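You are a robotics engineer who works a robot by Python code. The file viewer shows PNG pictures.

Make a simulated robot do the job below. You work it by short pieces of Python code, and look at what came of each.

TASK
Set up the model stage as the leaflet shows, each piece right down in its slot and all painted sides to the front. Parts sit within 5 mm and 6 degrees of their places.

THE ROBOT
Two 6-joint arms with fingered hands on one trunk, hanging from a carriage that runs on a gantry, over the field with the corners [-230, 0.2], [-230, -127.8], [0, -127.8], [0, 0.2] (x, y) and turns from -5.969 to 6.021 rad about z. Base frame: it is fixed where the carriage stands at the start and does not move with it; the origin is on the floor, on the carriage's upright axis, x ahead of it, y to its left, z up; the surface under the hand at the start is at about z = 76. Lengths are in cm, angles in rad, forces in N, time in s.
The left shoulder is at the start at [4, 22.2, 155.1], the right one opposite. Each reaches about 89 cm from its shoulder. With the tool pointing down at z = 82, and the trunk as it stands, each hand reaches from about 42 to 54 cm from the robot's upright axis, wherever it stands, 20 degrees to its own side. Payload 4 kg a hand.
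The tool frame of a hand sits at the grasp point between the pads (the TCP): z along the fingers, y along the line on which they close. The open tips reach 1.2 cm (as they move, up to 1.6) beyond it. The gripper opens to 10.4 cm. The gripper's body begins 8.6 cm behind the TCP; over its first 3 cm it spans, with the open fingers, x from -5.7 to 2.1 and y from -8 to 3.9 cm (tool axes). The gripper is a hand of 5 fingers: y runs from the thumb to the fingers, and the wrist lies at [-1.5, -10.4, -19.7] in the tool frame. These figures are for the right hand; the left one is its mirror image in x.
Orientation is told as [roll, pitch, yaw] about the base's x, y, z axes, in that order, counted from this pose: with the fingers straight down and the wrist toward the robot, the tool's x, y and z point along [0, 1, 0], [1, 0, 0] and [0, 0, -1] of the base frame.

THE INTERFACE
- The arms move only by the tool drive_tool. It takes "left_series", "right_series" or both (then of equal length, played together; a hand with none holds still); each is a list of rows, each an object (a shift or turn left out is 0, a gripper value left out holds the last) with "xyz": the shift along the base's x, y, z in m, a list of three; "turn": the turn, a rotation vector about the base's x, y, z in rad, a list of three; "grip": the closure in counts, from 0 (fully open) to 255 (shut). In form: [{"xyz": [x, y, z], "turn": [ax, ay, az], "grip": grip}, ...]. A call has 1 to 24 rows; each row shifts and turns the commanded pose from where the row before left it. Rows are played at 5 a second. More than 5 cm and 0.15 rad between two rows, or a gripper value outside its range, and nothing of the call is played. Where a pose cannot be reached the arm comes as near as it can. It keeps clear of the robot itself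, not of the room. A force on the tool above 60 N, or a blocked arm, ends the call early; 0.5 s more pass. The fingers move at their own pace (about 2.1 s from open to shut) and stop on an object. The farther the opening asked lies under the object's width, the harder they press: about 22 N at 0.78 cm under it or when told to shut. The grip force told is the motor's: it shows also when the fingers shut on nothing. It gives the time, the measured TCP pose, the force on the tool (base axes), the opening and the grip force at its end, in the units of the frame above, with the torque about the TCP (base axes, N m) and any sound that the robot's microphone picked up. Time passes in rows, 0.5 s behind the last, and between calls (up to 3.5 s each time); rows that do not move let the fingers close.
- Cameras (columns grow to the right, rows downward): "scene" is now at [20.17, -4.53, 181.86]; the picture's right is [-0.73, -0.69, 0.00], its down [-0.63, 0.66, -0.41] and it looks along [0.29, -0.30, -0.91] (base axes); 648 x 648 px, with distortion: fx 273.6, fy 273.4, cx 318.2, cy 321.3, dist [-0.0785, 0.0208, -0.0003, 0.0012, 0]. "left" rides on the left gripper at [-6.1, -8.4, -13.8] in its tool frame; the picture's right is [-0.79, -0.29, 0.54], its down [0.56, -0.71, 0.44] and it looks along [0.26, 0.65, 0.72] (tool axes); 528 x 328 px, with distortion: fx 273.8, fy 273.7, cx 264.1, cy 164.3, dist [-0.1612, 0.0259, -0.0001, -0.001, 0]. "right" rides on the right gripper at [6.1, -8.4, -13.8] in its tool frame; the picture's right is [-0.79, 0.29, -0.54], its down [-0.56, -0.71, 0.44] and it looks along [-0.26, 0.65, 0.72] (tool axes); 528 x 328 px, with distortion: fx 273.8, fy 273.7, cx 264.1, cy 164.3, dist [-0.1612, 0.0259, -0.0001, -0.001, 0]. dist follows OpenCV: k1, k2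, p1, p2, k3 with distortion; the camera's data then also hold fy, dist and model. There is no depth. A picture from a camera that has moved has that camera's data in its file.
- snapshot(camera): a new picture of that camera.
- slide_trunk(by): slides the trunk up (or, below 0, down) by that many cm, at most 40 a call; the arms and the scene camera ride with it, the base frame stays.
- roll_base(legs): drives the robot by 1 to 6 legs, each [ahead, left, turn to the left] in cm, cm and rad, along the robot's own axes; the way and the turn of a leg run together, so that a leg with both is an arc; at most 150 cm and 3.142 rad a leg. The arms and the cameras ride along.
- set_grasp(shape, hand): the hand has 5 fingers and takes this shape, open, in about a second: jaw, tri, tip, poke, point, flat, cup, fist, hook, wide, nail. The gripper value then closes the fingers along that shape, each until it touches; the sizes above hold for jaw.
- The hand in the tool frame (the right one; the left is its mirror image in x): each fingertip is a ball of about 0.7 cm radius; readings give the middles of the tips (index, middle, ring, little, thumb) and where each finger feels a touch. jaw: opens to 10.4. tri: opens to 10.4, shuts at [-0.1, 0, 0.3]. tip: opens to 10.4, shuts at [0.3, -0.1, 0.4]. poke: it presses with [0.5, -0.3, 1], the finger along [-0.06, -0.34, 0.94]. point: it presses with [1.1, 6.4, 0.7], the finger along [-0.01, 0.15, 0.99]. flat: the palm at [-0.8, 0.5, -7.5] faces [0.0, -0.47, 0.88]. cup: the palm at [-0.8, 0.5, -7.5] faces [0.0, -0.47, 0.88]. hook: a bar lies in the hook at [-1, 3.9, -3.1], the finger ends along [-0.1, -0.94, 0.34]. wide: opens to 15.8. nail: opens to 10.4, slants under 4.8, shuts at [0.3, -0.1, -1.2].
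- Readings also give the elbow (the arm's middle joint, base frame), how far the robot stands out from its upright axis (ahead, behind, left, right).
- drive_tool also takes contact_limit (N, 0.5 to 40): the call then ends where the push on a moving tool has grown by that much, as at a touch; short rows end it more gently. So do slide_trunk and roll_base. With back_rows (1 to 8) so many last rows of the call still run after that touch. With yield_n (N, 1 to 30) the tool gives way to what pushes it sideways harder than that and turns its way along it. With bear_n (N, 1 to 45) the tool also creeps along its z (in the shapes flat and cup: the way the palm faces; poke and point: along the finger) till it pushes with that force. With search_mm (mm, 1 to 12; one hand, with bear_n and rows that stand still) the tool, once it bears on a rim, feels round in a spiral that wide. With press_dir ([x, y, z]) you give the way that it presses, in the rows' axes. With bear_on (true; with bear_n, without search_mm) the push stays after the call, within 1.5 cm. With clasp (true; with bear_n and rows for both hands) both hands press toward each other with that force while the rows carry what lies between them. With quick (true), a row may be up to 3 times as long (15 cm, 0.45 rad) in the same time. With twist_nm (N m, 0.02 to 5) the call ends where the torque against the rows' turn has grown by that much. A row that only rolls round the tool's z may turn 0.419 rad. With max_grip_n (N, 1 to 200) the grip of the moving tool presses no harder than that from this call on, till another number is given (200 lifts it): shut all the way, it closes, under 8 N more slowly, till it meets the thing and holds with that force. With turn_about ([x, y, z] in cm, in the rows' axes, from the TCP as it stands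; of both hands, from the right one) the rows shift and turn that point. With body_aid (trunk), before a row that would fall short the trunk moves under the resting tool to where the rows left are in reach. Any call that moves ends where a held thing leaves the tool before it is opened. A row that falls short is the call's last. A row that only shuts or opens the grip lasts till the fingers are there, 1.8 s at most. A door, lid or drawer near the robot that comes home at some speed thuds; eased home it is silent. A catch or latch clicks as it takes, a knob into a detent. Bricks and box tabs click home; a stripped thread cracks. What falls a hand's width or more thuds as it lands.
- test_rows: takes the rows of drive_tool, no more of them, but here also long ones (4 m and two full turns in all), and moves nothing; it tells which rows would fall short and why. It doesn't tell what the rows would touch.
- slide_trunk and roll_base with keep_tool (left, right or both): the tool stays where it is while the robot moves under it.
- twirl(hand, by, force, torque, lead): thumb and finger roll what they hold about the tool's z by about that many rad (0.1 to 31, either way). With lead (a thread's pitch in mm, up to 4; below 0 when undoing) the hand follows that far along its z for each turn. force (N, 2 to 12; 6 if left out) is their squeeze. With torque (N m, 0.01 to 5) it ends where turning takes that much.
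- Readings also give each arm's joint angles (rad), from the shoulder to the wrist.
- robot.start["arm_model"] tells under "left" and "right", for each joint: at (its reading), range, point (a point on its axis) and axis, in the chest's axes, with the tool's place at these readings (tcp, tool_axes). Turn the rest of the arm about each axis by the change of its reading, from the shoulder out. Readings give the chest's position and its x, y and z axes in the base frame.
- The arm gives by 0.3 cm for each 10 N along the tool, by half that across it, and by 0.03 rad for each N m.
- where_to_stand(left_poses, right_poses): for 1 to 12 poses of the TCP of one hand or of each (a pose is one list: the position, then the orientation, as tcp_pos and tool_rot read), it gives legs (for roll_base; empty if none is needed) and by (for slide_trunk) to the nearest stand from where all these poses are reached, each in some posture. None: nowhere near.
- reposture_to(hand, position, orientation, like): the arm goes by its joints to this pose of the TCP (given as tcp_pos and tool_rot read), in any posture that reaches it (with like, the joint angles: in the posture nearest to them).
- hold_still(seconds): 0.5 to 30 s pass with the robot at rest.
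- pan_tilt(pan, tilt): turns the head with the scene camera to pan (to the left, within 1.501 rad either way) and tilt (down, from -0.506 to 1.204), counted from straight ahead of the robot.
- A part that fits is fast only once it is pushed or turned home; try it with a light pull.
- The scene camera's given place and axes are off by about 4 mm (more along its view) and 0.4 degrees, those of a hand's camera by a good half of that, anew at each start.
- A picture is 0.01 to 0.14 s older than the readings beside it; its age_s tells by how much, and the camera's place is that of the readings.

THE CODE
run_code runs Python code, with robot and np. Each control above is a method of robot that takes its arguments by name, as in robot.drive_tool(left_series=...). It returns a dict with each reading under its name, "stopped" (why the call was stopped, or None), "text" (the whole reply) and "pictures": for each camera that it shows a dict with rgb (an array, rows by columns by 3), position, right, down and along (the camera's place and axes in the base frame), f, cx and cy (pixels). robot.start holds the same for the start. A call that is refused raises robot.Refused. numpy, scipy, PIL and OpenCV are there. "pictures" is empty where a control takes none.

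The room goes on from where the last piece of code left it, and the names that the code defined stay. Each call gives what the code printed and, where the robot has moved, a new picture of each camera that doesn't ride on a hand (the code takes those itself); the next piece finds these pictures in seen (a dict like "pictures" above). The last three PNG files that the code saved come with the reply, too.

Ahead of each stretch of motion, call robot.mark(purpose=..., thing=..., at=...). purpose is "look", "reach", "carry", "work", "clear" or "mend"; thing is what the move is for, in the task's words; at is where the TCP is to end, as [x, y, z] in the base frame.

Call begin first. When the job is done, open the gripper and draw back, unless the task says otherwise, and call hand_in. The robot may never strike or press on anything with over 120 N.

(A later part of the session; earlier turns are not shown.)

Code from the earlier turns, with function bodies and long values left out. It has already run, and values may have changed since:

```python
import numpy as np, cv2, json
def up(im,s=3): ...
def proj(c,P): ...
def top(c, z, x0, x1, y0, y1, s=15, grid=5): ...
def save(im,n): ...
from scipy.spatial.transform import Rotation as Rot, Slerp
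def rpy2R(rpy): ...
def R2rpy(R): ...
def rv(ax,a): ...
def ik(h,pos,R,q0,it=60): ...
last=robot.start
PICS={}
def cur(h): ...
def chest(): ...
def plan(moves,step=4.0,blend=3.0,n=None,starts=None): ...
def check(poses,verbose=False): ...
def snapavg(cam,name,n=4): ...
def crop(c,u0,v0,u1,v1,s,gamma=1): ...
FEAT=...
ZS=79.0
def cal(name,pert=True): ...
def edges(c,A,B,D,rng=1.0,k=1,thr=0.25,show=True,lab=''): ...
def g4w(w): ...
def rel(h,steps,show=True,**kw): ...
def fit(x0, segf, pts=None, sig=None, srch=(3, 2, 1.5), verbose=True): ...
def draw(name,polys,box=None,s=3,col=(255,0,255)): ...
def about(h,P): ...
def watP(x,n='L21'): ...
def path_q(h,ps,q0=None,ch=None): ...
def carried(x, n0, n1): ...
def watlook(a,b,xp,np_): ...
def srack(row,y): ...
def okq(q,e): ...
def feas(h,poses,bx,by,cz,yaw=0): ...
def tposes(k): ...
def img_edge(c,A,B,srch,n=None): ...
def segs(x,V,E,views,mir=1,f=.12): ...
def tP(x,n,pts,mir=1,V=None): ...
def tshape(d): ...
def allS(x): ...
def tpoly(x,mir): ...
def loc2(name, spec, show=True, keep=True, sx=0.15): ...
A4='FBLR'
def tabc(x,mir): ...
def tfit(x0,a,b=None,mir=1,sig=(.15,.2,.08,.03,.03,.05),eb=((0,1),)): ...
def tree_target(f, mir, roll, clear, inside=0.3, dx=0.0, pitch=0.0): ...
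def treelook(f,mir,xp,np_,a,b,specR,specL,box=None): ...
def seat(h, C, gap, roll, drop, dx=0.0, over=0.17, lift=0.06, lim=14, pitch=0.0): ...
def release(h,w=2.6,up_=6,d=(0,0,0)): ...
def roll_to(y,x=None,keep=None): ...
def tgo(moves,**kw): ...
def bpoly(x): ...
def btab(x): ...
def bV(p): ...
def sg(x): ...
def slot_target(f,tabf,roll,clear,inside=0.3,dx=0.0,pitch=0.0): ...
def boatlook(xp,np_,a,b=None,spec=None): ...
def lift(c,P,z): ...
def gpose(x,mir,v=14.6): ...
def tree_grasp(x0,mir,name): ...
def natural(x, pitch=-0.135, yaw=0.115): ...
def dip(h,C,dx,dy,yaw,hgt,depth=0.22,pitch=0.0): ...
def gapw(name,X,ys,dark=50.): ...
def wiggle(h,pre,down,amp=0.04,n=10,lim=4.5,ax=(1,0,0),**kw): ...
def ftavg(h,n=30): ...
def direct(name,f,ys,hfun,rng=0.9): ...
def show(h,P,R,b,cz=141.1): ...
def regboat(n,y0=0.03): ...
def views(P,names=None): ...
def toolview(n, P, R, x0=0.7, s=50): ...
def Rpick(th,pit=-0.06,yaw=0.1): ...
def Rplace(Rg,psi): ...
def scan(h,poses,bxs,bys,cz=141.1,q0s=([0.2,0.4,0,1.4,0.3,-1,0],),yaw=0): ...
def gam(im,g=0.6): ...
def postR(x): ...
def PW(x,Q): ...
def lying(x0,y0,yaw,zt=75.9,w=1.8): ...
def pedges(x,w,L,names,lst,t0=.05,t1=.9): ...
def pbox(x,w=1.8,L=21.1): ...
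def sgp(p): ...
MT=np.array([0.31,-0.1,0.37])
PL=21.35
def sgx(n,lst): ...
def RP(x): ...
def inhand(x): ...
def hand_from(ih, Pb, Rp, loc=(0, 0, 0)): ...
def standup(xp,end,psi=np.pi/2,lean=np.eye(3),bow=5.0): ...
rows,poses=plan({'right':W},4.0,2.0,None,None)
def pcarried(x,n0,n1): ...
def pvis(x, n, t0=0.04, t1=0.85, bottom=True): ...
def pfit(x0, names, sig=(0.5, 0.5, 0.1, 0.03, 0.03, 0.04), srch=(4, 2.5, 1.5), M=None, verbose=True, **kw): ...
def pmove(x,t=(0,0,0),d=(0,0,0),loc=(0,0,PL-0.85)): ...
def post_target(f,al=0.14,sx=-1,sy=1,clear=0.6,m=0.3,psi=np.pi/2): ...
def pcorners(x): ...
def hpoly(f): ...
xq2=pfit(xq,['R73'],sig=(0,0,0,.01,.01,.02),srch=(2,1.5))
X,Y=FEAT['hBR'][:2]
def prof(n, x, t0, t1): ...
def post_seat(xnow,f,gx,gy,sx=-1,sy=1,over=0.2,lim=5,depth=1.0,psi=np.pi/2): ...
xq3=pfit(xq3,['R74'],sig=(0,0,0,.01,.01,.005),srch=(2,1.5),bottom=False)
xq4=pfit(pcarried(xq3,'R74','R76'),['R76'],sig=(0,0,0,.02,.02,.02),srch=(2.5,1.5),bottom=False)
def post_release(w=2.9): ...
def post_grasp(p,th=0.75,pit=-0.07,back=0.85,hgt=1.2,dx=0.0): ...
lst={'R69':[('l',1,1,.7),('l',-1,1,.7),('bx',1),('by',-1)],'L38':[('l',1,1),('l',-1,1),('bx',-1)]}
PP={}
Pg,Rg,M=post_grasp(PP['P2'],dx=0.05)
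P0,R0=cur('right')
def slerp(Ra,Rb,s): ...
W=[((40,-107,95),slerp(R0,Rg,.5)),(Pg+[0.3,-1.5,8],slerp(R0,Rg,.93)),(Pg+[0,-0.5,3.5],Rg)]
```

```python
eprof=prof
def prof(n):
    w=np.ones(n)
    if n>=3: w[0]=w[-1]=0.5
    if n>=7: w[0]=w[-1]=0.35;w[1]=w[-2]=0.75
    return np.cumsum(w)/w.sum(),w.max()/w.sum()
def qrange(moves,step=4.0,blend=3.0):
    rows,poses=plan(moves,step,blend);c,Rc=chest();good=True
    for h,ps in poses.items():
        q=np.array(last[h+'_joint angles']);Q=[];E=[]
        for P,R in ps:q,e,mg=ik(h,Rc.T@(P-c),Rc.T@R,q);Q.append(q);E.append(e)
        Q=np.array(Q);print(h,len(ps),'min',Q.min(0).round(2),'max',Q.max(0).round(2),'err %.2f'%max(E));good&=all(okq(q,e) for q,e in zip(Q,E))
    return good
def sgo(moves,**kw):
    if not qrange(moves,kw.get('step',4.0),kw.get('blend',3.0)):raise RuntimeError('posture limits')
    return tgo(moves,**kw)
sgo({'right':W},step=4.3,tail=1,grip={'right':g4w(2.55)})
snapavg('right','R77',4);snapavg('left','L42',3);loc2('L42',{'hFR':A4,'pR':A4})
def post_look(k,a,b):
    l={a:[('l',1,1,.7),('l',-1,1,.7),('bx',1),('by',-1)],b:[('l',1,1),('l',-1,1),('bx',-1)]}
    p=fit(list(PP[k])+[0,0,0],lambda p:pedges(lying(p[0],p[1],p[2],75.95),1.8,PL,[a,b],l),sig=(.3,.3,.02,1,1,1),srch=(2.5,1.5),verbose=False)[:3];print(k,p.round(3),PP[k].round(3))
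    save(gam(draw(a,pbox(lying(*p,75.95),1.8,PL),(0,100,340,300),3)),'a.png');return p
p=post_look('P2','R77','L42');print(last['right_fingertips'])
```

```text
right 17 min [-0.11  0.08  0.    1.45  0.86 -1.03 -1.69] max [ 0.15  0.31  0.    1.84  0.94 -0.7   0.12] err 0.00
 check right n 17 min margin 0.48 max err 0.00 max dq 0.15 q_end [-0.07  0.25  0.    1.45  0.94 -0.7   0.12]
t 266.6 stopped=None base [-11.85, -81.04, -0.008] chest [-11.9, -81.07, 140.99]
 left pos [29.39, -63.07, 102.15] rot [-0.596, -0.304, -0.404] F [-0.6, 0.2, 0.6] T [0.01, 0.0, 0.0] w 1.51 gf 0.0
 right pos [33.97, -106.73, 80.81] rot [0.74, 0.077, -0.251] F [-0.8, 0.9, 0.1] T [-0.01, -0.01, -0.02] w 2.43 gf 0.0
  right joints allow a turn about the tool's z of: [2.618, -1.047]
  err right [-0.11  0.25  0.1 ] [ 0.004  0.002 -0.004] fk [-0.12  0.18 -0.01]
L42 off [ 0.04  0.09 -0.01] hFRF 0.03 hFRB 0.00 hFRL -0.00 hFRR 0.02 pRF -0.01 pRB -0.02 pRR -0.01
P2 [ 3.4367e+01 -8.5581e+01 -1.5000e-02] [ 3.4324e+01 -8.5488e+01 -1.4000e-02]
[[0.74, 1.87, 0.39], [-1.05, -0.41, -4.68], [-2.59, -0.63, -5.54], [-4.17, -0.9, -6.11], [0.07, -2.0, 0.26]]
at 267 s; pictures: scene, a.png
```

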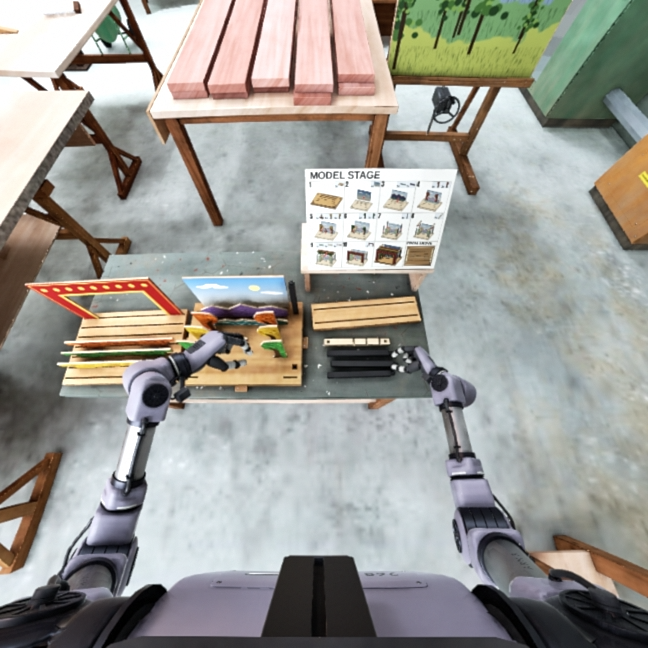

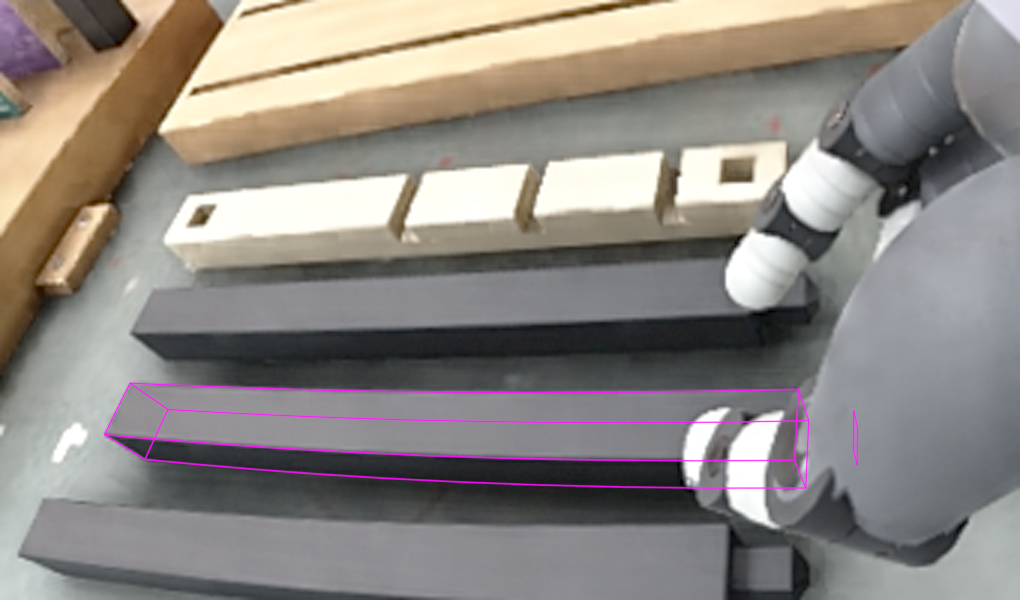

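```python
def post_pick(p,a,b,**kw):
    Pg,Rg,M=post_grasp(p,**kw)
    r_=tgo({'right':[(Pg+[0,-0.1,1.8],Rg),(Pg,Rg)]},step=0.9,blend=0.8,tail=1,contact_limit=4)
    P,R=cur('right');print('tips',(np.array(last['right_fingertips'])@R.T+P)[[0,4]].round(2).tolist(),'M',M.round(2))
    if r_['stopped']:
        snapavg('right',a,3);snapavg('left',b,3);save(gam(up(PICS[a]['rgb'],2),.7),'a.png');save(gam(crop(cal(b),360,130,500,270,6),.7),'b.png');return None
    rel('right',[{'g':255},{}])
    snapavg('right',a,4);snapavg('left',b,3);loc2(b,{'hFR':A4,'pR':A4},show=False)
    x0=pmove(lying(*p,75.95),(0,0,0),(0,0,0.25));x0=pmove(x0,(0,-0.08,0.02))
    l={a:[('l',1,1,.8),('l',-1,1,.8),('l',-1,-1,.8)],b:[('l',1,1,.8),('l',-1,1,.8),('bx',-1)]}
    x=fit(x0,sgx([a,b],l),sig=(.4,.2,.1,.01,.05,.03),srch=(5,3,1.5))
    save(gam(draw(a,pbox(x,1.8,PL),(0,100,340,300),3)),'a.png');save(gam(draw(b,pbox(x,1.8,PL),(340,160,490,300),5),.7),'b.png');return x
xp=post_pick(p,'R78','L43',dx=0.08)
```

```text
check right n 6 min margin 0.63 max err 0.01 max dq 0.03 q_end [-0.02  0.23  0.    1.29  1.03 -0.65 -0.03]
t 268.6 stopped=None base [-11.85, -81.04, -0.008] chest [-11.89, -81.08, 140.99]
 left pos [29.4, -63.08, 102.15] rot [-0.596, -0.304, -0.404] F [0.5, -0.9, -0.1] T [0.02, 0.01, 0.02] w 1.51 gf 0.1
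 right pos [34.17, -106.65, 77.22] rot [0.74, 0.077, -0.249] F [0.6, 0.5, 0.3] T [0.0, 0.0, -0.01] w 2.43 gf 0.1
  right joints allow a turn about the tool's z of: [2.269, -0.698]
  err right [ 0.05 -0.08  0.01] [ 0.004  0.002 -0.001] fk [ 0.11 -0.05 -0.09]
tips [[36.19, -106.33, 77.29], [32.28, -105.94, 77.23]] M [  34.13 -106.08   77.15]
t 270.1 stop=None right [34.26, -106.64, 77.29] [0.74, 0.077, -0.251] F [-0.5, 0.5, 2.6] T [0.03, 0.02, -0.07] w 1.21 gf 22.0
    left_mean force [0.08, -0.11, -0.12]
    right_mean force [-0.19, 0.31, 1.1]
    right_touch [[0.46, 0.96, 0.29], None, None, None, [-0.07, -0.87, 0.33]]
fit [ 3.3626e+01 -8.5855e+01  7.6935e+01  1.5810e+00 -5.9700e-01  5.6000e-02] 
 sd [0.058 0.104 0.099 0.011 0.005 0.002]
  res ['R78:12 -0.02/0.30', 'R78:0 0.00/0.00', 'R78:12 0.00/0.06', 'L43:8 0.01/0.09', 'L43:8 0.08/0.08', 'L43:1 -0.08/0.00']
at 270 s; pictures: scene, a.png, b.png
```

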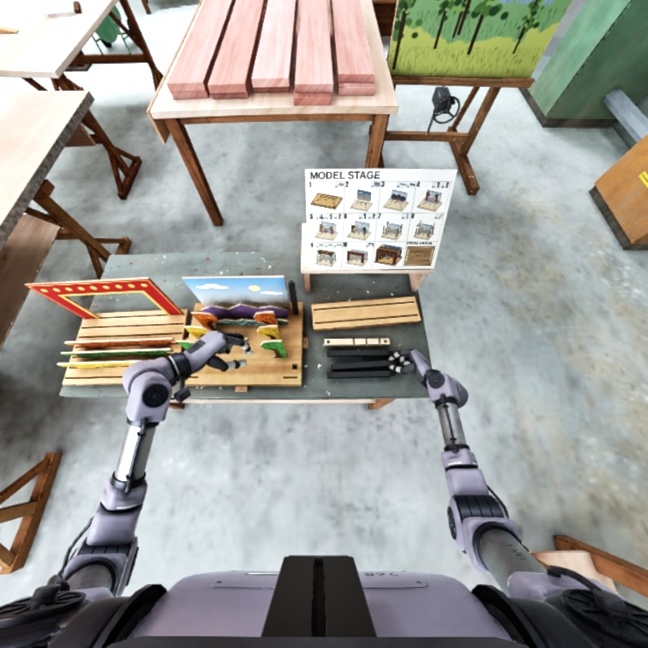

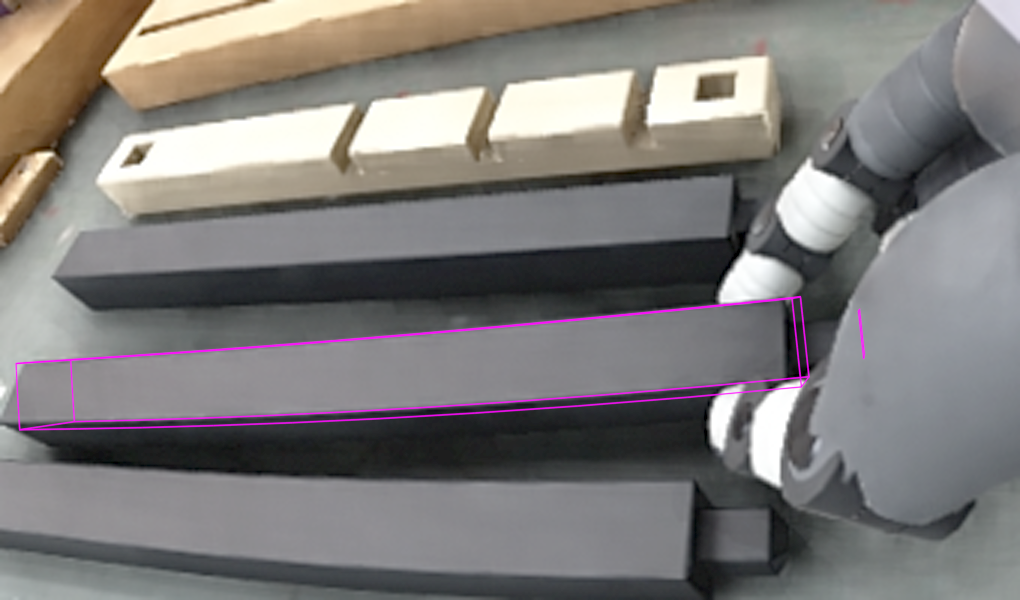

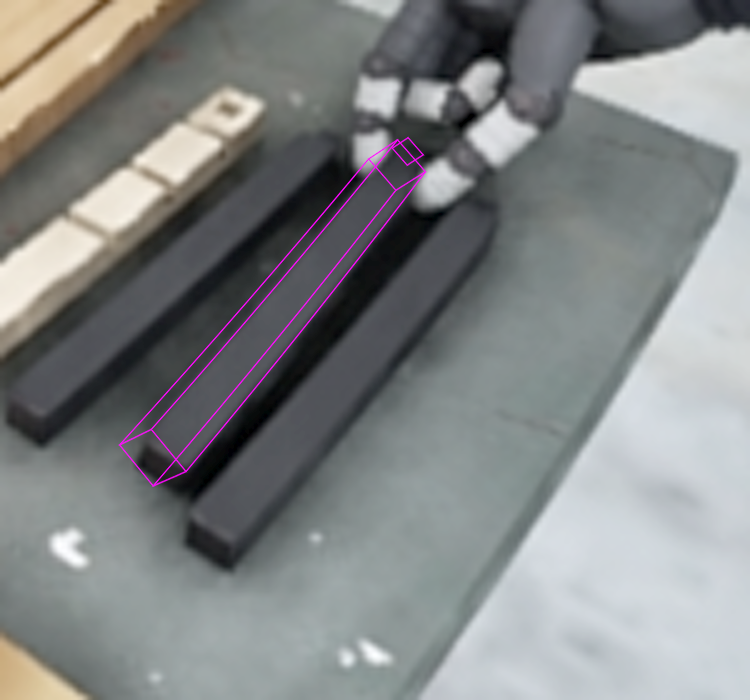

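```python
def post_refit(x0,a,b,srch=(3,2,1.5)):
    l={a:[('l',1,1,.8),('l',-1,1,.8),('l',-1,-1,.8)],b:[('l',1,1,.8),('l',-1,1,.8),('bx',1)]}
    x=fit(x0,sgx([a,b],l),sig=(.4,.1,.1,.01,.02,.03),srch=srch)
    save(gam(draw(a,pbox(x,1.8,PL),(0,100,340,300),3)),'a.png');save(gam(draw(b,pbox(x,1.8,PL),(340,160,490,300),5),.7),'b.png');return x
xp=post_refit(np.r_[33.0,-85.6,77.05,np.pi/2,-0.06,0.056],'R78','L43')
```

```text
fit [ 3.3068e+01 -8.5423e+01  7.7066e+01  1.5670e+00 -2.3000e-02  5.5000e-02] 
 sd [0.048 0.1   0.07  0.007 0.013 0.004]
  res ['R78:12 0.04/0.31', 'R78:11 0.05/0.07', 'R78:0 0.00/0.00', 'L43:8 -0.11/0.13', 'L43:8 -0.02/0.08', 'L43:1 0.20/0.00']
at 270 s; pictures: a.png, b.png
```

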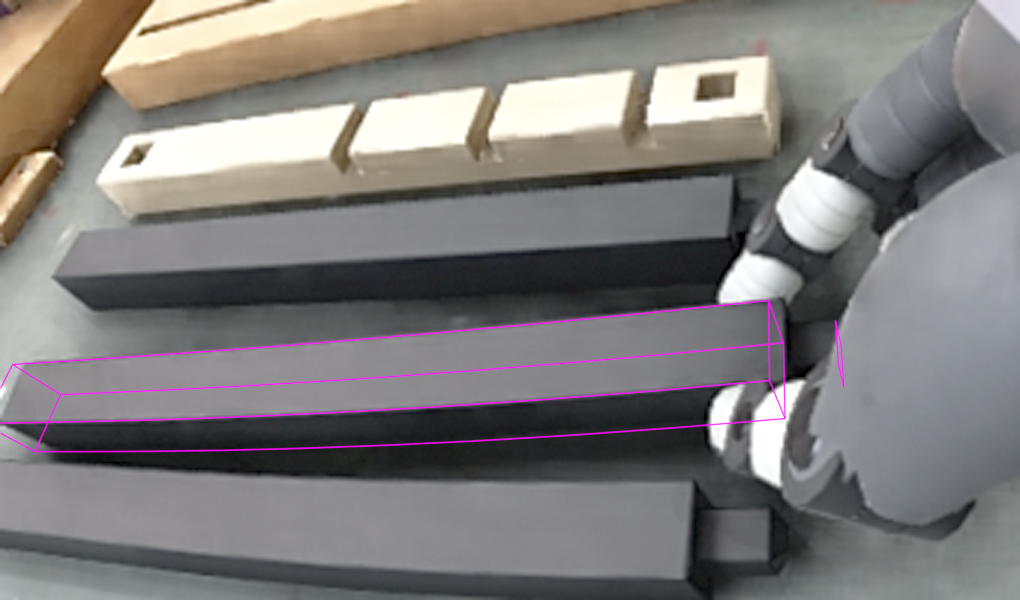

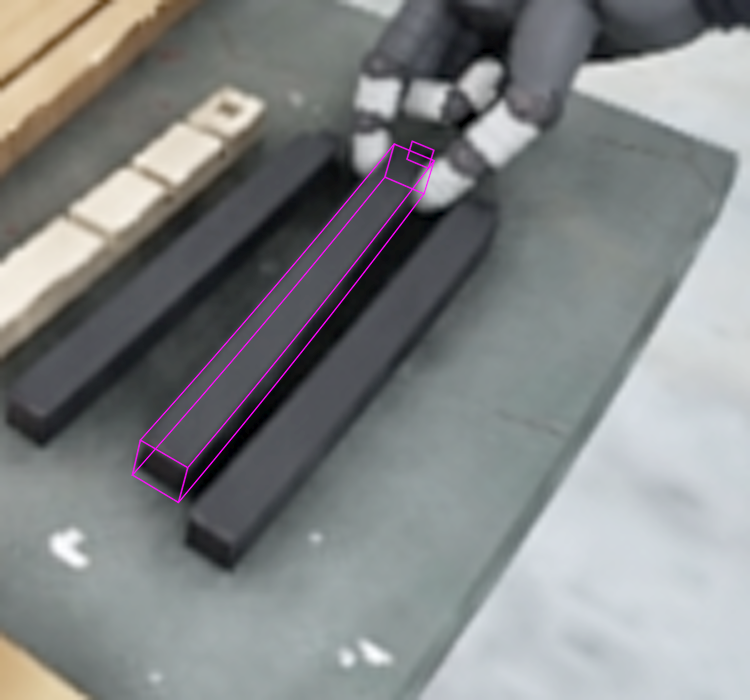

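```python
xp[1]-=0.3
def standup(xp,end,psi=np.pi/2,lean=np.eye(3),bow=5.0,up0=1.2):
    ih=inhand(xp);loc=(0,0,PL-0.85);M0=PW(xp,[loc])[0];end=np.array(end,float);W=[]
    for s in (0.12,0.25,0.4,0.55,0.7,0.85,1.0):
        e=np.pi/2*min(1,s/0.9) if s<0.8 else np.pi/2*(0.94 if s<1 else 1)
        w=np.clip((s-0.25)/0.75,0,1)
        Rp=rv([0,0,1],xp[5]*(1-s)+psi*w)@rv([0,1,0],xp[4]*max(0,1-2*s))@rv([1,0,0],np.pi/2-e)
        if s==1:Rp=lean@Rp
        u=up0*min(1,s/0.25)
        z=M0[2]+20.5*np.sin(e)+u+(end[2]-M0[2]-20.5-up0)*s**1.2
        W.append(hand_from(ih,(M0[0]+(end[0]-M0[0])*w**2,M0[1]+(end[1]-M0[1])*s-bow*np.sin(np.pi*s**1.3),z),Rp,loc))
    return ih,W
ih,W=standup(xp,(32.5,-103.5,102.7),bow=6)
robot.mark(purpose='carry',thing='second post (back left)',at=[52.8,-37.8,97.6])
sgo({'right':W},step=4.0,blend=2.0)
snapavg('right','R79',4);snapavg('left','L44',3);loc2('L44',{'hFR':A4,'pR':A4},show=False)
xq=pcarried(xp,'R78','R79')
def psearch(xq,names,n=7,rng=0.09):
    # coarse search of the swing about the pinch by edge strength
    best=(-1,None);cs={m:cal(m) for m in names};G={}
    for m in names:
        g=cv2.GaussianBlur(cs[m]['rgb'].astype(np.float32).mean(2),(0,0),0.8);G[m]=g
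    for a in np.linspace(-rng,rng,2*n+1):
        for b in np.linspace(-rng,rng,2*n+1):
            x=pmove(xq,(a,b,0));s=0
            for m in names:
                o=RP(x).T@(cs[m]['position']-x[:3]);e=[q for q in pvis(x,m,bottom=False)]
                if len(e)<2:continue
                t=np.linspace(1,12,25);U=[proj(cs[m],PW(x,np.c_[np.full(25,q[1]*.9),np.full(25,q[2]*.9),t])) for q in e[:2]];d=U[1]-U[0];d/=np.linalg.norm(d,axis=1)[:,None]
                f=lambda uv:cv2.remap(G[m],uv[None,:,0].astype(np.float32),uv[None,:,1].astype(np.float32),cv2.INTER_LINEAR,borderMode=cv2.BORDER_REPLICATE)[0]
                s+=np.clip(f(U[0]-1.3*d)-f(U[0]+1.3*d),-30,30).mean()+np.clip(f(U[1]+1.3*d)-f(U[1]-1.3*d),-30,30).mean()
            if s>best[0]:best=(s,x,(a,b))
    print('search',round(best[0],1),np.round(best[2],3));return best[1]
xq1=pfit(psearch(xq,['R79','L44']),['R79','L44'],srch=(2.5,1.5,1.2))
save(gam(draw('R79',pbox(xq1,1.8,PL),(0,160,300,270),3.5),.6),'a.png');save(gam(draw('L44',pbox(xq1,1.8,PL),(390,40,490,210),5),.7),'b.png');print(pcorners(xq1).round(2))
```

```text
right 20 min [-0.33  0.12  0.    1.37  0.19 -1.08 -1.49] max [-0.04  0.51  0.    2.26  1.16 -0.66  0.37] err 0.00
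 check right n 20 min margin 0.25 max err 0.00 max dq 0.25 q_end [-0.3   0.51  0.    2.24  1.16 -0.81 -1.49]
t 274.6 stopped=None base [-11.85, -81.04, -0.008] chest [-11.9, -81.07, 140.99]
 left pos [29.4, -63.06, 102.15] rot [-0.596, -0.304, -0.404] F [-0.8, 0.0, 0.7] T [-0.02, 0.04, 0.02] w 1.51 gf 0.0
 right pos [32.28, -103.39, 103.05] rot [-0.816, -0.297, 1.469] F [-1.1, -0.7, -0.2] T [0.0, 0.0, 0.0] w 1.21 gf 21.8
  right_touch: [[0.6, 0.96, 0.28], None, None, None, [0.09, -0.87, 0.23]]
  right joints allow a turn about the tool's z of: [1.396, -1.222]
  err right [-0.07  0.07 -0.1 ] [-0.009 -0.012 -0.001] fk [-0.11  0.13 -0.23]
search 110.3 [ 0.09  -0.013]
fit [ 3.25280e+01 -1.03253e+02  1.02837e+02 -7.00000e-03 -7.00000e-03
  5.90000e-02] 
 sd [0.022 0.015 0.052 0.001 0.002 0.009]
  res ['R79:11 -0.03/0.15', 'R79:12 0.01/0.17', 'R79:1 -0.36/0.00', 'R79:2 -0.03/0.13', 'L44:12 -0.02/0.10', 'L44:12 0.01/0.06', 'L44:0 0.00/0.00', 'L44:1 0.46/0.00']
post [ 3.30700e+01 -1.01791e+02  8.23970e+01 -3.10000e-02 -7.00000e-02
  1.63000e+00]
[[  32.12 -100.95   82.43]
 [  33.92 -100.84   82.49]
 [  34.02 -102.64   82.36]
 [  32.22 -102.74   82.31]]
at 275 s; pictures: scene, a.png, b.png
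```

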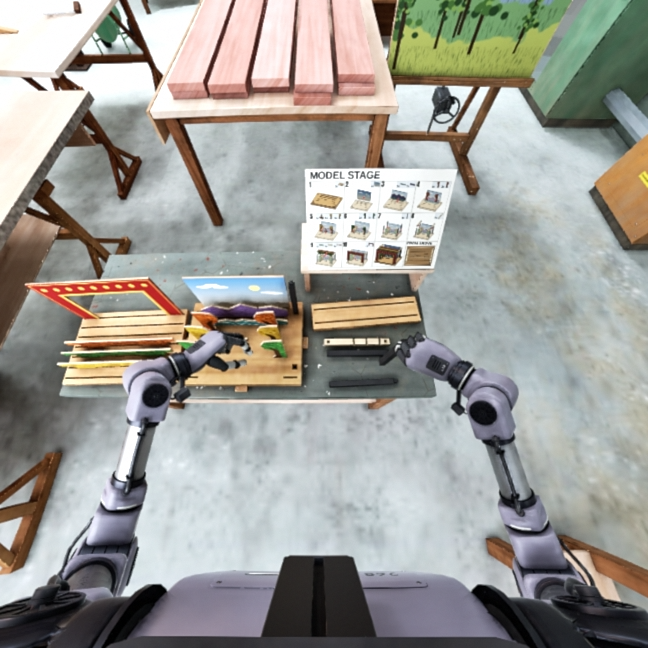

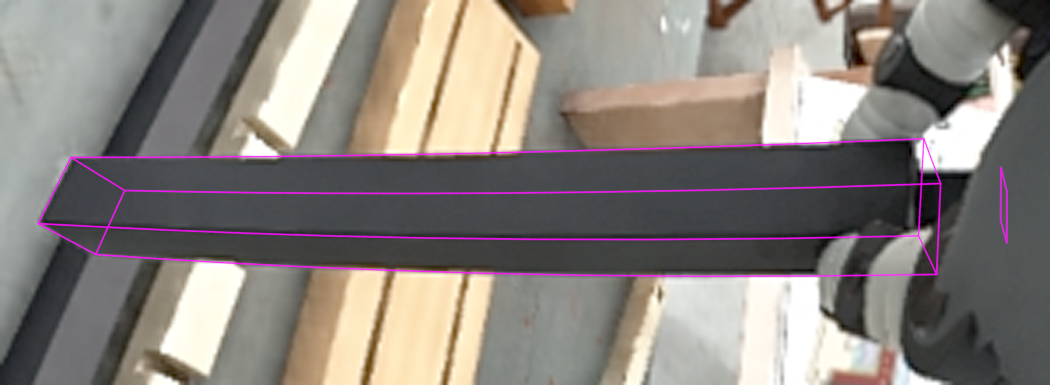

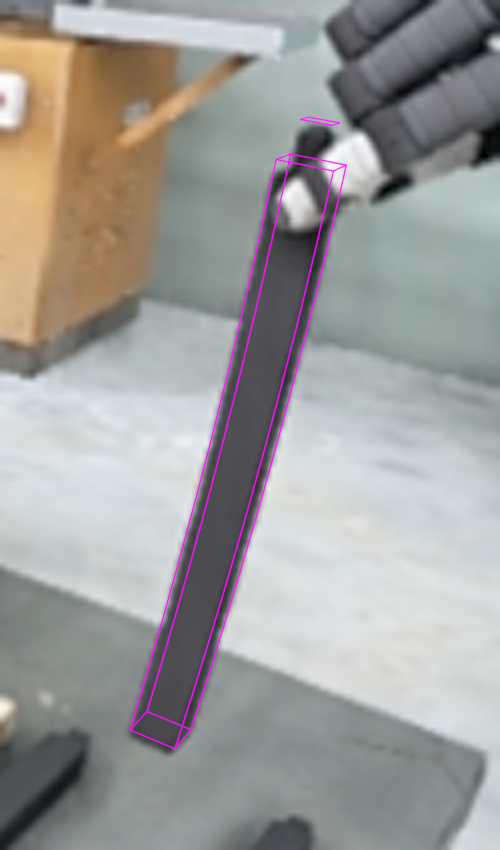

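```python
for t in((1,5),(6,10),(11,15)):print(t,eprof('R79',xq1,*t))
xq1[2]-=0.15
ih=inhand(xq1);xt=post_target('hBL',clear=0.7);Ph,Rh=hand_from(ih,xt[:3],RP(xt));print(Ph,R2rpy(Rh))
Rup=rv([0,0,1],np.pi/2)
roll_to(-19,-14)
W=[hand_from(ih,(31.8,-36.6,82.5),Rup),hand_from(ih,(42,-36.8,82.3),slerp(Rup,RP(xt),.2)),hand_from(ih,xt[:3]+[-2.0,0.8,1.3],slerp(Rup,RP(xt),.85)),(Ph,Rh)]
sgo({'right':W},tail=1,step=3.3)
snapavg('right','R80',10);snapavg('left','L45',6);loc2('L45',{'hFL':A4,'pL':A4,'hFR':A4,'hBL':'FL'})
xq=pcarried(xq1,'R79','R80')
save(gam(draw('R80',pbox(xq,1.8,PL)+[hpoly('hBL')],None,2),.7),'a.png');save(gam(draw('L45',pbox(xq,1.8,PL)+[hpoly('hBL')],None,2),.7),'b.png')
```

```text
(1, 5) [0.19, -0.79, -0.07]
(6, 10) [0.22, -1.22, -0.03]
(11, 15) [0.0, -1.02, 0.04]
[ 49.96557445 -35.31631362 100.48528281] [-0.95806663 -0.10567443  1.43274741]
roll t 278.1 None [-14.04, -18.58, 141.17] [1.0, -0.0055, -0.0001] L [27.31, -0.62, 102.07] R [30.24, -40.91, 102.94]
right 9 min [-0.28 -0.03  0.    1.64  0.7  -1.13 -1.85] max [ 0.26  0.4   0.    2.27  1.05 -0.89 -1.49] err 0.00
 check right n 9 min margin 0.25 max err 0.00 max dq 0.19 q_end [ 0.26 -0.03  0.    1.64  0.71 -0.97 -1.85]
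t 280.4 stopped=None base [-13.96, -18.68, -0.001] chest [-14.04, -18.53, 141.17]
 left pos [27.32, -0.53, 102.17] rot [-0.596, -0.304, -0.402] F [0.3, -0.2, -0.6] T [0.0, 0.01, 0.03] w 1.51 gf 0.1
 right pos [49.79, -35.07, 100.73] rot [-0.96, -0.112, 1.434] F [-0.5, 0.8, -0.1] T [0.01, 0.01, 0.02] w 1.21 gf 22.4
  right_touch: [[0.59, 0.9, 0.33], None, None, None, [0.14, -0.86, 0.3]]
  right joints allow a turn about the tool's z of: [1.047, -1.396]
  err right [-0.18  0.25  0.24] [ 0.006 -0.003  0.001] fk [-0.15  0.16  0.27]
L45 off [-0.07  0.08 -0.09] hFLF 0.03 hFLB 0.00 hFLL -0.07 hFLR -0.02 pLF -0.03 pLB -0.04 pLL 0.06 pLR -0.01 hFRF 0.06 hFRB -0.09 hFRL 0.03 hBLF 0.05 hBLL 0.01
at 280 s; pictures: scene, a.png, b.png
```

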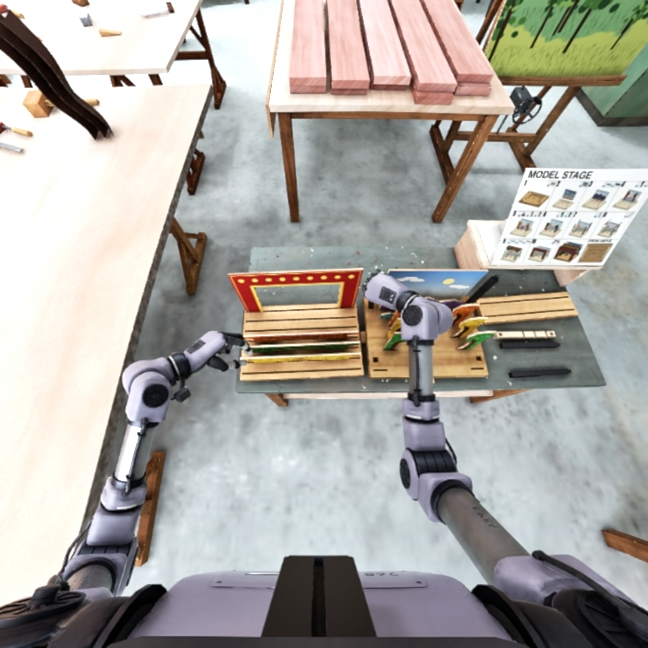

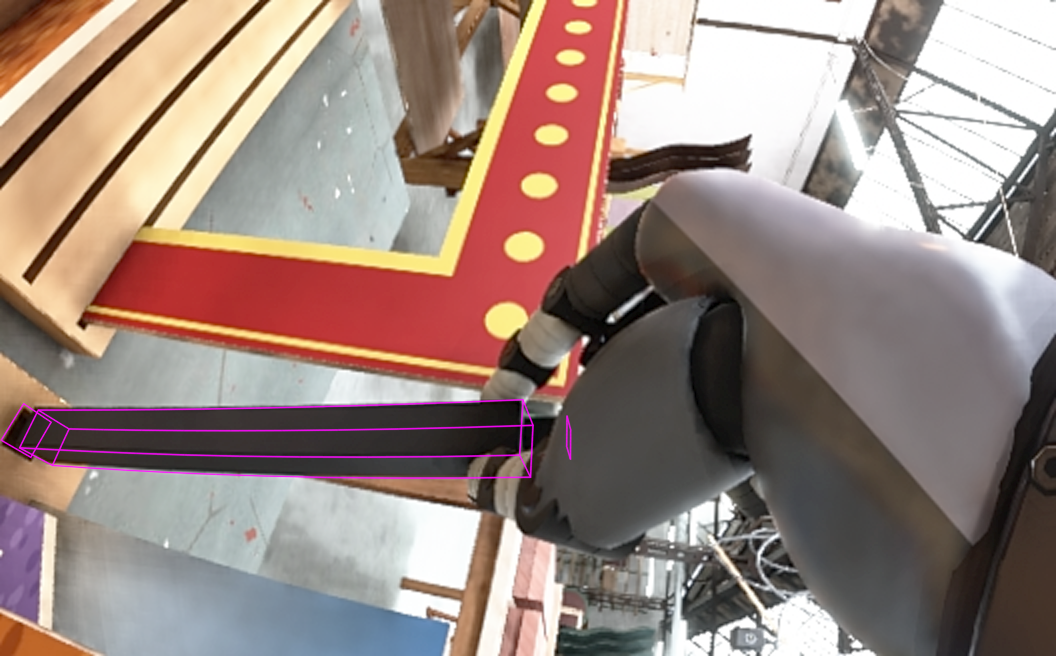

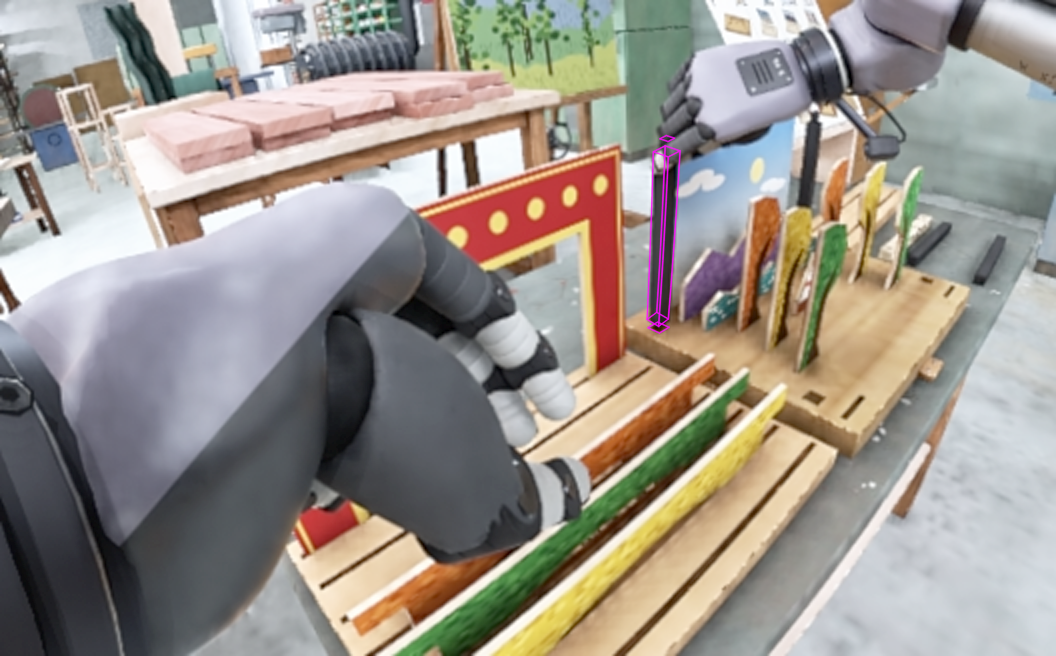

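```python
def pfit2(x0,names,rn,**kw):
    x=pfit(x0,names,sig=(0,0,0,.02,.02,.003),srch=(2.5,1.5),verbose=False,**kw)
    for i in range(3):
        r=lambda x:np.mean([e[1]-(e[0]+e[2])/2 for e in(eprof(rn,x,7,11),eprof(rn,x,11,15))])
        ax=RP(x)[:,2];r0=r(x);r1=r(pmove(x,ax*0.02));x=pmove(x,ax*np.clip(-r0/(r1-r0)*0.02,-.06,.06))
        x=pfit(x,names,sig=(0,0,0,.01,.01,.001),srch=(1.5,1.2),verbose=False,**kw) if i<2 else x
    print('mid',eprof(rn,x,7,11),eprof(rn,x,11,15),x.round(3));return x
def holeview(n,f,x=None):
    X,Y=FEAT[f][:2];c=cal(n);im=gam(top(c,ZS,X-2,X+3,Y-2.5,Y+2.5,110,grid=1),.5).copy()
    if x is not None:
        o=c['position'];Q=np.array([o+(q-o)*(ZS-o[2])/(q[2]-o[2]) for q in pcorners(x)])
        for q in Q:cv2.circle(im,(int((Y+2.5-q[1])*110),int((X+3-q[0])*110)),3,(0,255,0),-1)
    for q in hpoly(f):cv2.circle(im,(int((Y+2.5-q[1])*110),int((X+3-q[0])*110)),3,(255,0,255),-1)
    return im
loc2('R80',{'hBL':'FL'},keep=False)
xq2=pfit2(pmove(xq,RP(xq)[:,2]*-0.05),['R80','L45'],'R80');print(pcorners(xq2).round(2),pcorners(xt).round(2),xt)
save(np.hstack([holeview('R80','hBL',xq2),holeview('L45','hBL',xq2)]),'a.png')
```

```text
R80 off [-0.08  0.12 -0.01] hBLF 0.00 hBLL -0.01
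post [ 52.775 -37.847  80.039  -0.134   0.128   1.514]
post [ 52.771 -37.862  80.021  -0.133   0.13    1.518]
post [ 52.772 -37.863  80.015  -0.133   0.129   1.512]
mid [-1.95, -1.96, -2.03] [-1.93, -2.07, -2.13] [ 52.772 -37.863  80.015  -0.133   0.13    1.515]
[[ 51.93 -36.94  79.78]
 [ 53.71 -37.01  80.02]
 [ 53.61 -38.79  80.25]
 [ 51.83 -38.72  80.01]] [[ 52.23 -37.24  79.79]
 [ 54.01 -37.22  80.04]
 [ 53.99 -39.    80.29]
 [ 52.21 -39.02  80.04]] [ 53.11241755 -38.12241755  80.0358633   -0.14091823   0.13953952
   1.56093226]
at 280 s; pictures: a.png
```

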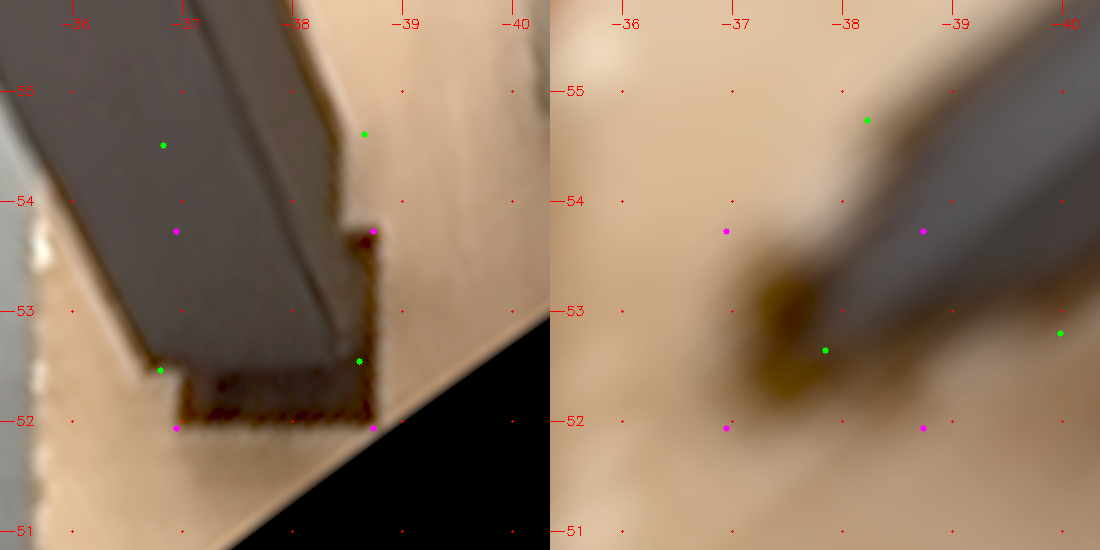

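```python
loc2('R80',{'hBL':'FLR'},keep=False)
xq2=pfit2(pmove(xq2,(0.005,0,0),(0,0.05,0)),['R80'],'R80');print(pcorners(xq2).round(2))
c=cal('R80')
edges(c,[52.9,-38.45,ZS],[54.4,-38.45,ZS],[0,1,0],0.5,k=4,lab='post right')
edges(c,[52.1,-38.74,ZS],[53.5,-38.74,ZS],[0,1,0],0.5,k=3,lab='hole right')
edges(c,[52.45,-36.7,ZS],[52.45,-38.3,ZS],[1,0,0],0.7,k=4,lab='post front')
o=c['position'];print([ (o+(q-o)*(ZS-o[2])/(q[2]-o[2])).round(2) for q in pcorners(xq2)])
save(np.hstack([holeview('R80','hBL',xq2),holeview('L45','hBL',xq2)]),'a.png')
save(gam(draw('R80',pbox(xq2,1.8,PL),(0,160,300,270),3.5),.5),'b.png')
```

```text
R80 off [-0.08  0.12 -0.01] hBLF 0.00 hBLL -0.01
post [ 52.805 -37.689  79.956  -0.132   0.129   1.516]
post [ 52.819 -37.683  79.97   -0.132   0.13    1.523]
post [ 52.815 -37.684  79.978  -0.132   0.13    1.523]
mid [-0.11, 0.02, 0.06] [-0.01, -0.03, 0.06] [ 52.815 -37.684  79.978  -0.132   0.13    1.523]
[[ 51.97 -36.76  79.74]
 [ 53.75 -36.82  79.98]
 [ 53.66 -38.6   80.21]
 [ 51.88 -38.55  79.98]]
post right [ 53.1 -38.4  79.1] -0.34 (19) 104,68,41>26,12,4
post right [ 53.5 -38.4  79.1] -0.35 (24) 130,88,58>23,8,1
post right [ 53.8 -38.4  79.1] -0.35 (15) 150,103,68>90,60,41 | -0.01 (13) 89,61,41>29,19,10
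post right [ 54.2 -38.4  79.1] -0.02 (20) 130,91,62>29,17,8
hole right [ 52.3 -38.7  79.1] -0.04 (23) 116,76,48>14,4,0
hole right [ 52.8 -38.7  79.1] -0.05 (20) 106,69,42>19,7,1
hole right [ 53.3 -38.7  79.1] -0.05 (20) 115,76,48>26,12,3
post front [ 52.4 -36.9  79.1] -0.52 (9) 130,90,55>86,55,33 | -0.01 (13) 82,55,35>19,10,5
post front [ 52.4 -37.3  79.1] -0.51 (15) 90,60,35>13,2,0
post front [ 52.4 -37.7  79.1] -0.52 (14) 78,50,27>12,3,0
post front [ 52.4 -38.1  79.1] -0.53 (15) 85,56,34>10,1,0
[array([ 52.47, -36.63,  79.09]), array([ 54.51, -36.64,  79.09]), array([ 54.63, -38.46,  79.09]), array([ 52.57, -38.43,  79.09])]
at 280 s; pictures: a.png, b.png
```

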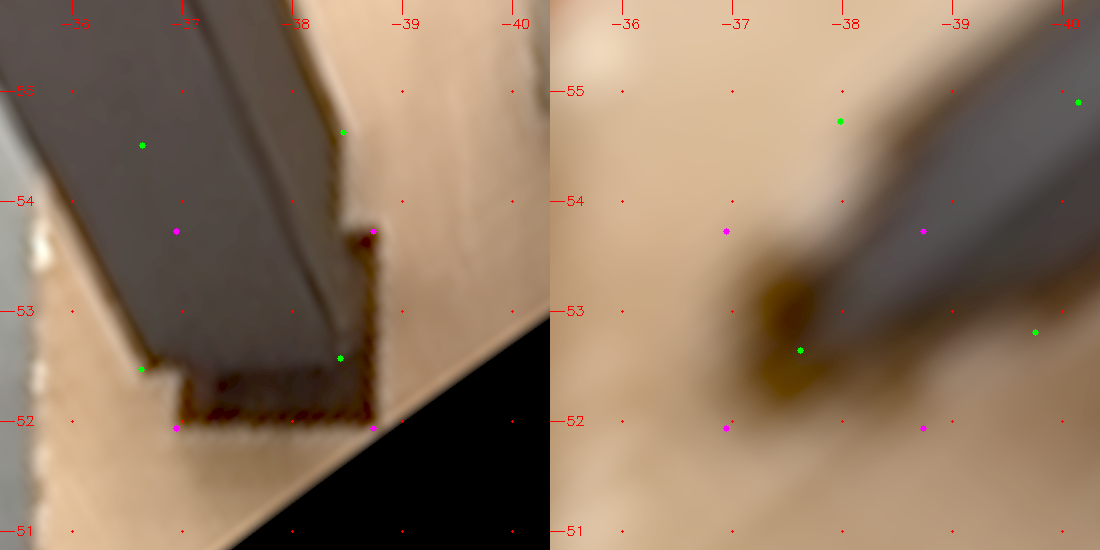

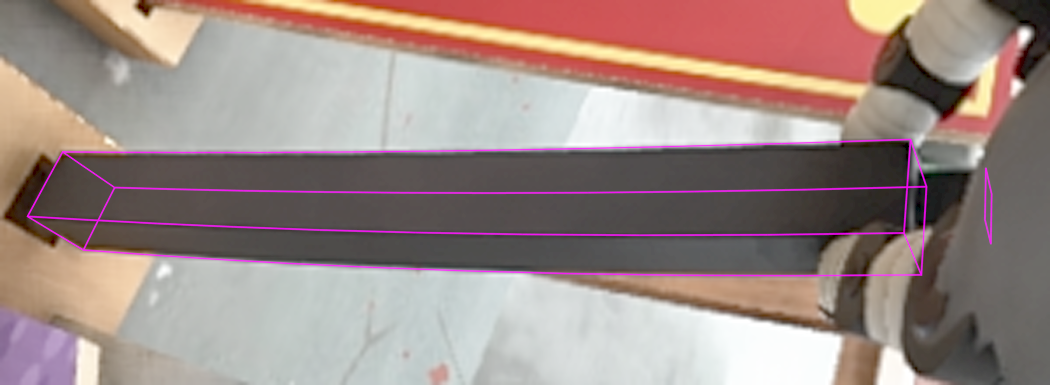

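```python
def post_dip(x,f,n0,n1,m=0.33,sx=-1,sy=1):
    xt=post_target(f,sx=sx,sy=sy,m=m,clear=0.3);Q=pcorners(x);C=Q[np.argmin(Q[:,2])];Qt=pcorners(xt);Ct=Qt[np.argmin(Qt[:,2])]
    # only the turn about the post's axis is corrected
    t=Rot.from_matrix(RP(xt)@RP(x).T).as_rotvec();ax=RP(x)[:,2];t=ax*(t@ax);d=Ct-C;print('dip',d.round(2),t.round(3))
    rel('right',[{'d':d/2,'t':t/2}]*2+[{'d':(0,0,-0.12)}]*7,contact_limit=2.2,turn_about=about('right',C))
    snapavg('right',n1,10);loc2(n1,{f:'F'},keep=False,show=False)
    y=pfit2(pcarried(x,n0,n1),[n1],n1,bottom=False);print(pcorners(y).round(2));save(holeview(n1,f,y),'a.png');return y
xq3=post_dip(xq2,'hBL','R80','R81')
```

```text
dip [ 0.29 -0.51 -0.36] [-0.005  0.005  0.038]
t 282.4 stop=stopped in row 8 (right hand): the force on the tool changed by as much as was asked; the commanded pose now lies on the row's line, as far along as the tool got right [50.21, -35.67, 99.84] [-0.954, -0.1, 1.471] F [0.4, 0.2, 0.8] T [0.0, 0.0, -0.01] w 1.21 gf 21.9
    right_touch [[0.55, 0.93, 0.34], None, None, None, [0.06, -0.86, 0.38]]
    stopped in row 8 (right hand) the force on the tool changed by as much as was asked; the commanded pose now lies on the row's line, as far along as the tool got
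post [ 53.418 -38.37   79.097  -0.129   0.135   1.564]
post [ 53.458 -38.349  79.099  -0.131   0.134   1.558]
post [ 53.467 -38.345  79.1    -0.131   0.134   1.557]
mid [-0.16, -0.02, 0.01] [-0.02, -0.04, 0.08] [ 53.467 -38.345  79.1    -0.131   0.134   1.558]
[[ 52.59 -37.46  78.86]
 [ 54.37 -37.45  79.1 ]
 [ 54.35 -39.23  79.34]
 [ 52.56 -39.24  79.1 ]]
at 282 s; pictures: scene, a.png
```

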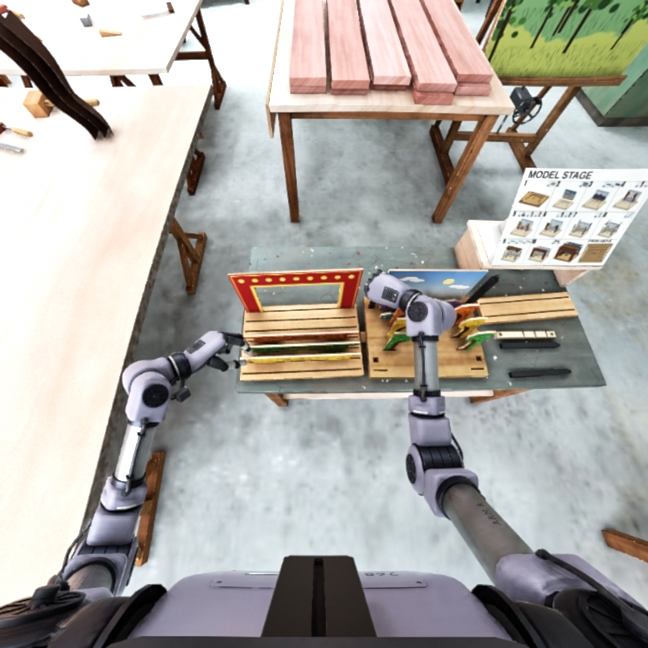

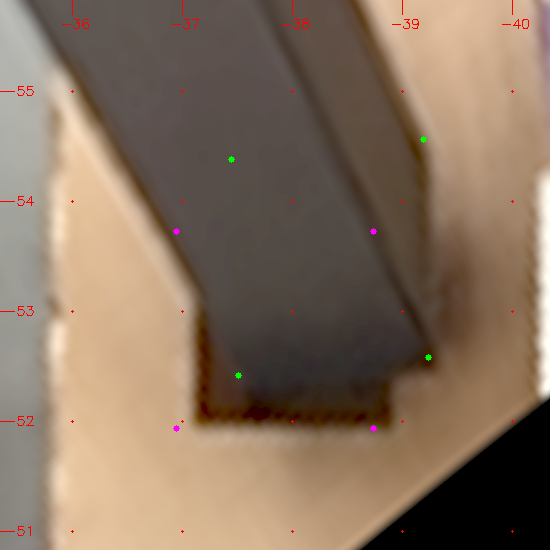

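```python
r_=post_seat(xq3,'hBL',0.5,0.38)
if not r_['stopped'] and r_['right_mean force'][2]<1.5:
    rel('right',[{'d':(0,0,-0.3)}]*3+[{'d':(0,0,-0.2)}]*5,contact_limit=6)
snapavg('right','R82',6)
xq4=pfit(pcarried(xq3,'R81','R82'),['R82'],sig=(0,0,0,.02,.02,.02),srch=(2.5,1.5),bottom=False)
save(gam(draw('R82',pbox(xq4,1.8,PL),None,2),.6),'a.png');save(holeview('R82','hBL'),'b.png')
```

```text
t 285.3 stop=None right [52.44, -38.15, 99.22] [-0.805, -0.221, 1.447] F [0.3, 0.0, 0.5] T [0.0, -0.03, -0.02] w 1.21 gf 22.0
    left_mean force [-0.2, -0.06, -0.18]
    right_mean force [0.05, 0.01, -0.4]
    right_touch [[0.59, 0.87, 0.24], None, None, None, [0.07, -0.86, 0.28]]
t 287.7 stop=stopped in row 8 (right hand): the force on the tool changed by as much as was asked; the commanded pose now lies on the row's line, as far along as the tool got right [52.54, -38.18, 97.87] [-0.813, -0.221, 1.449] F [0.0, -1.0, 2.2] T [-0.04, -0.03, -0.02] w 1.18 gf 21.6
    right_touch [[0.63, 0.86, 0.32], None, None, None, [0.07, -0.88, 0.37]]
    stopped in row 8 (right hand) the force on the tool changed by as much as was asked; the commanded pose now lies on the row's line, as far along as the tool got
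fit [ 5.2930e+01 -3.7858e+01  9.7194e+01  4.0000e-03  3.0000e-03 -7.0000e-03] 
 sd [0.095 0.049 0.12  0.005 0.009 0.019]
  res ['R82:12 0.01/0.15', 'R82:12 -0.01/0.13']
post [ 5.2993e+01 -3.7768e+01  7.6694e+01 -3.0000e-03 -4.0000e-03  1.5570e+00]
at 288 s; pictures: scene, a.png, b.png
```

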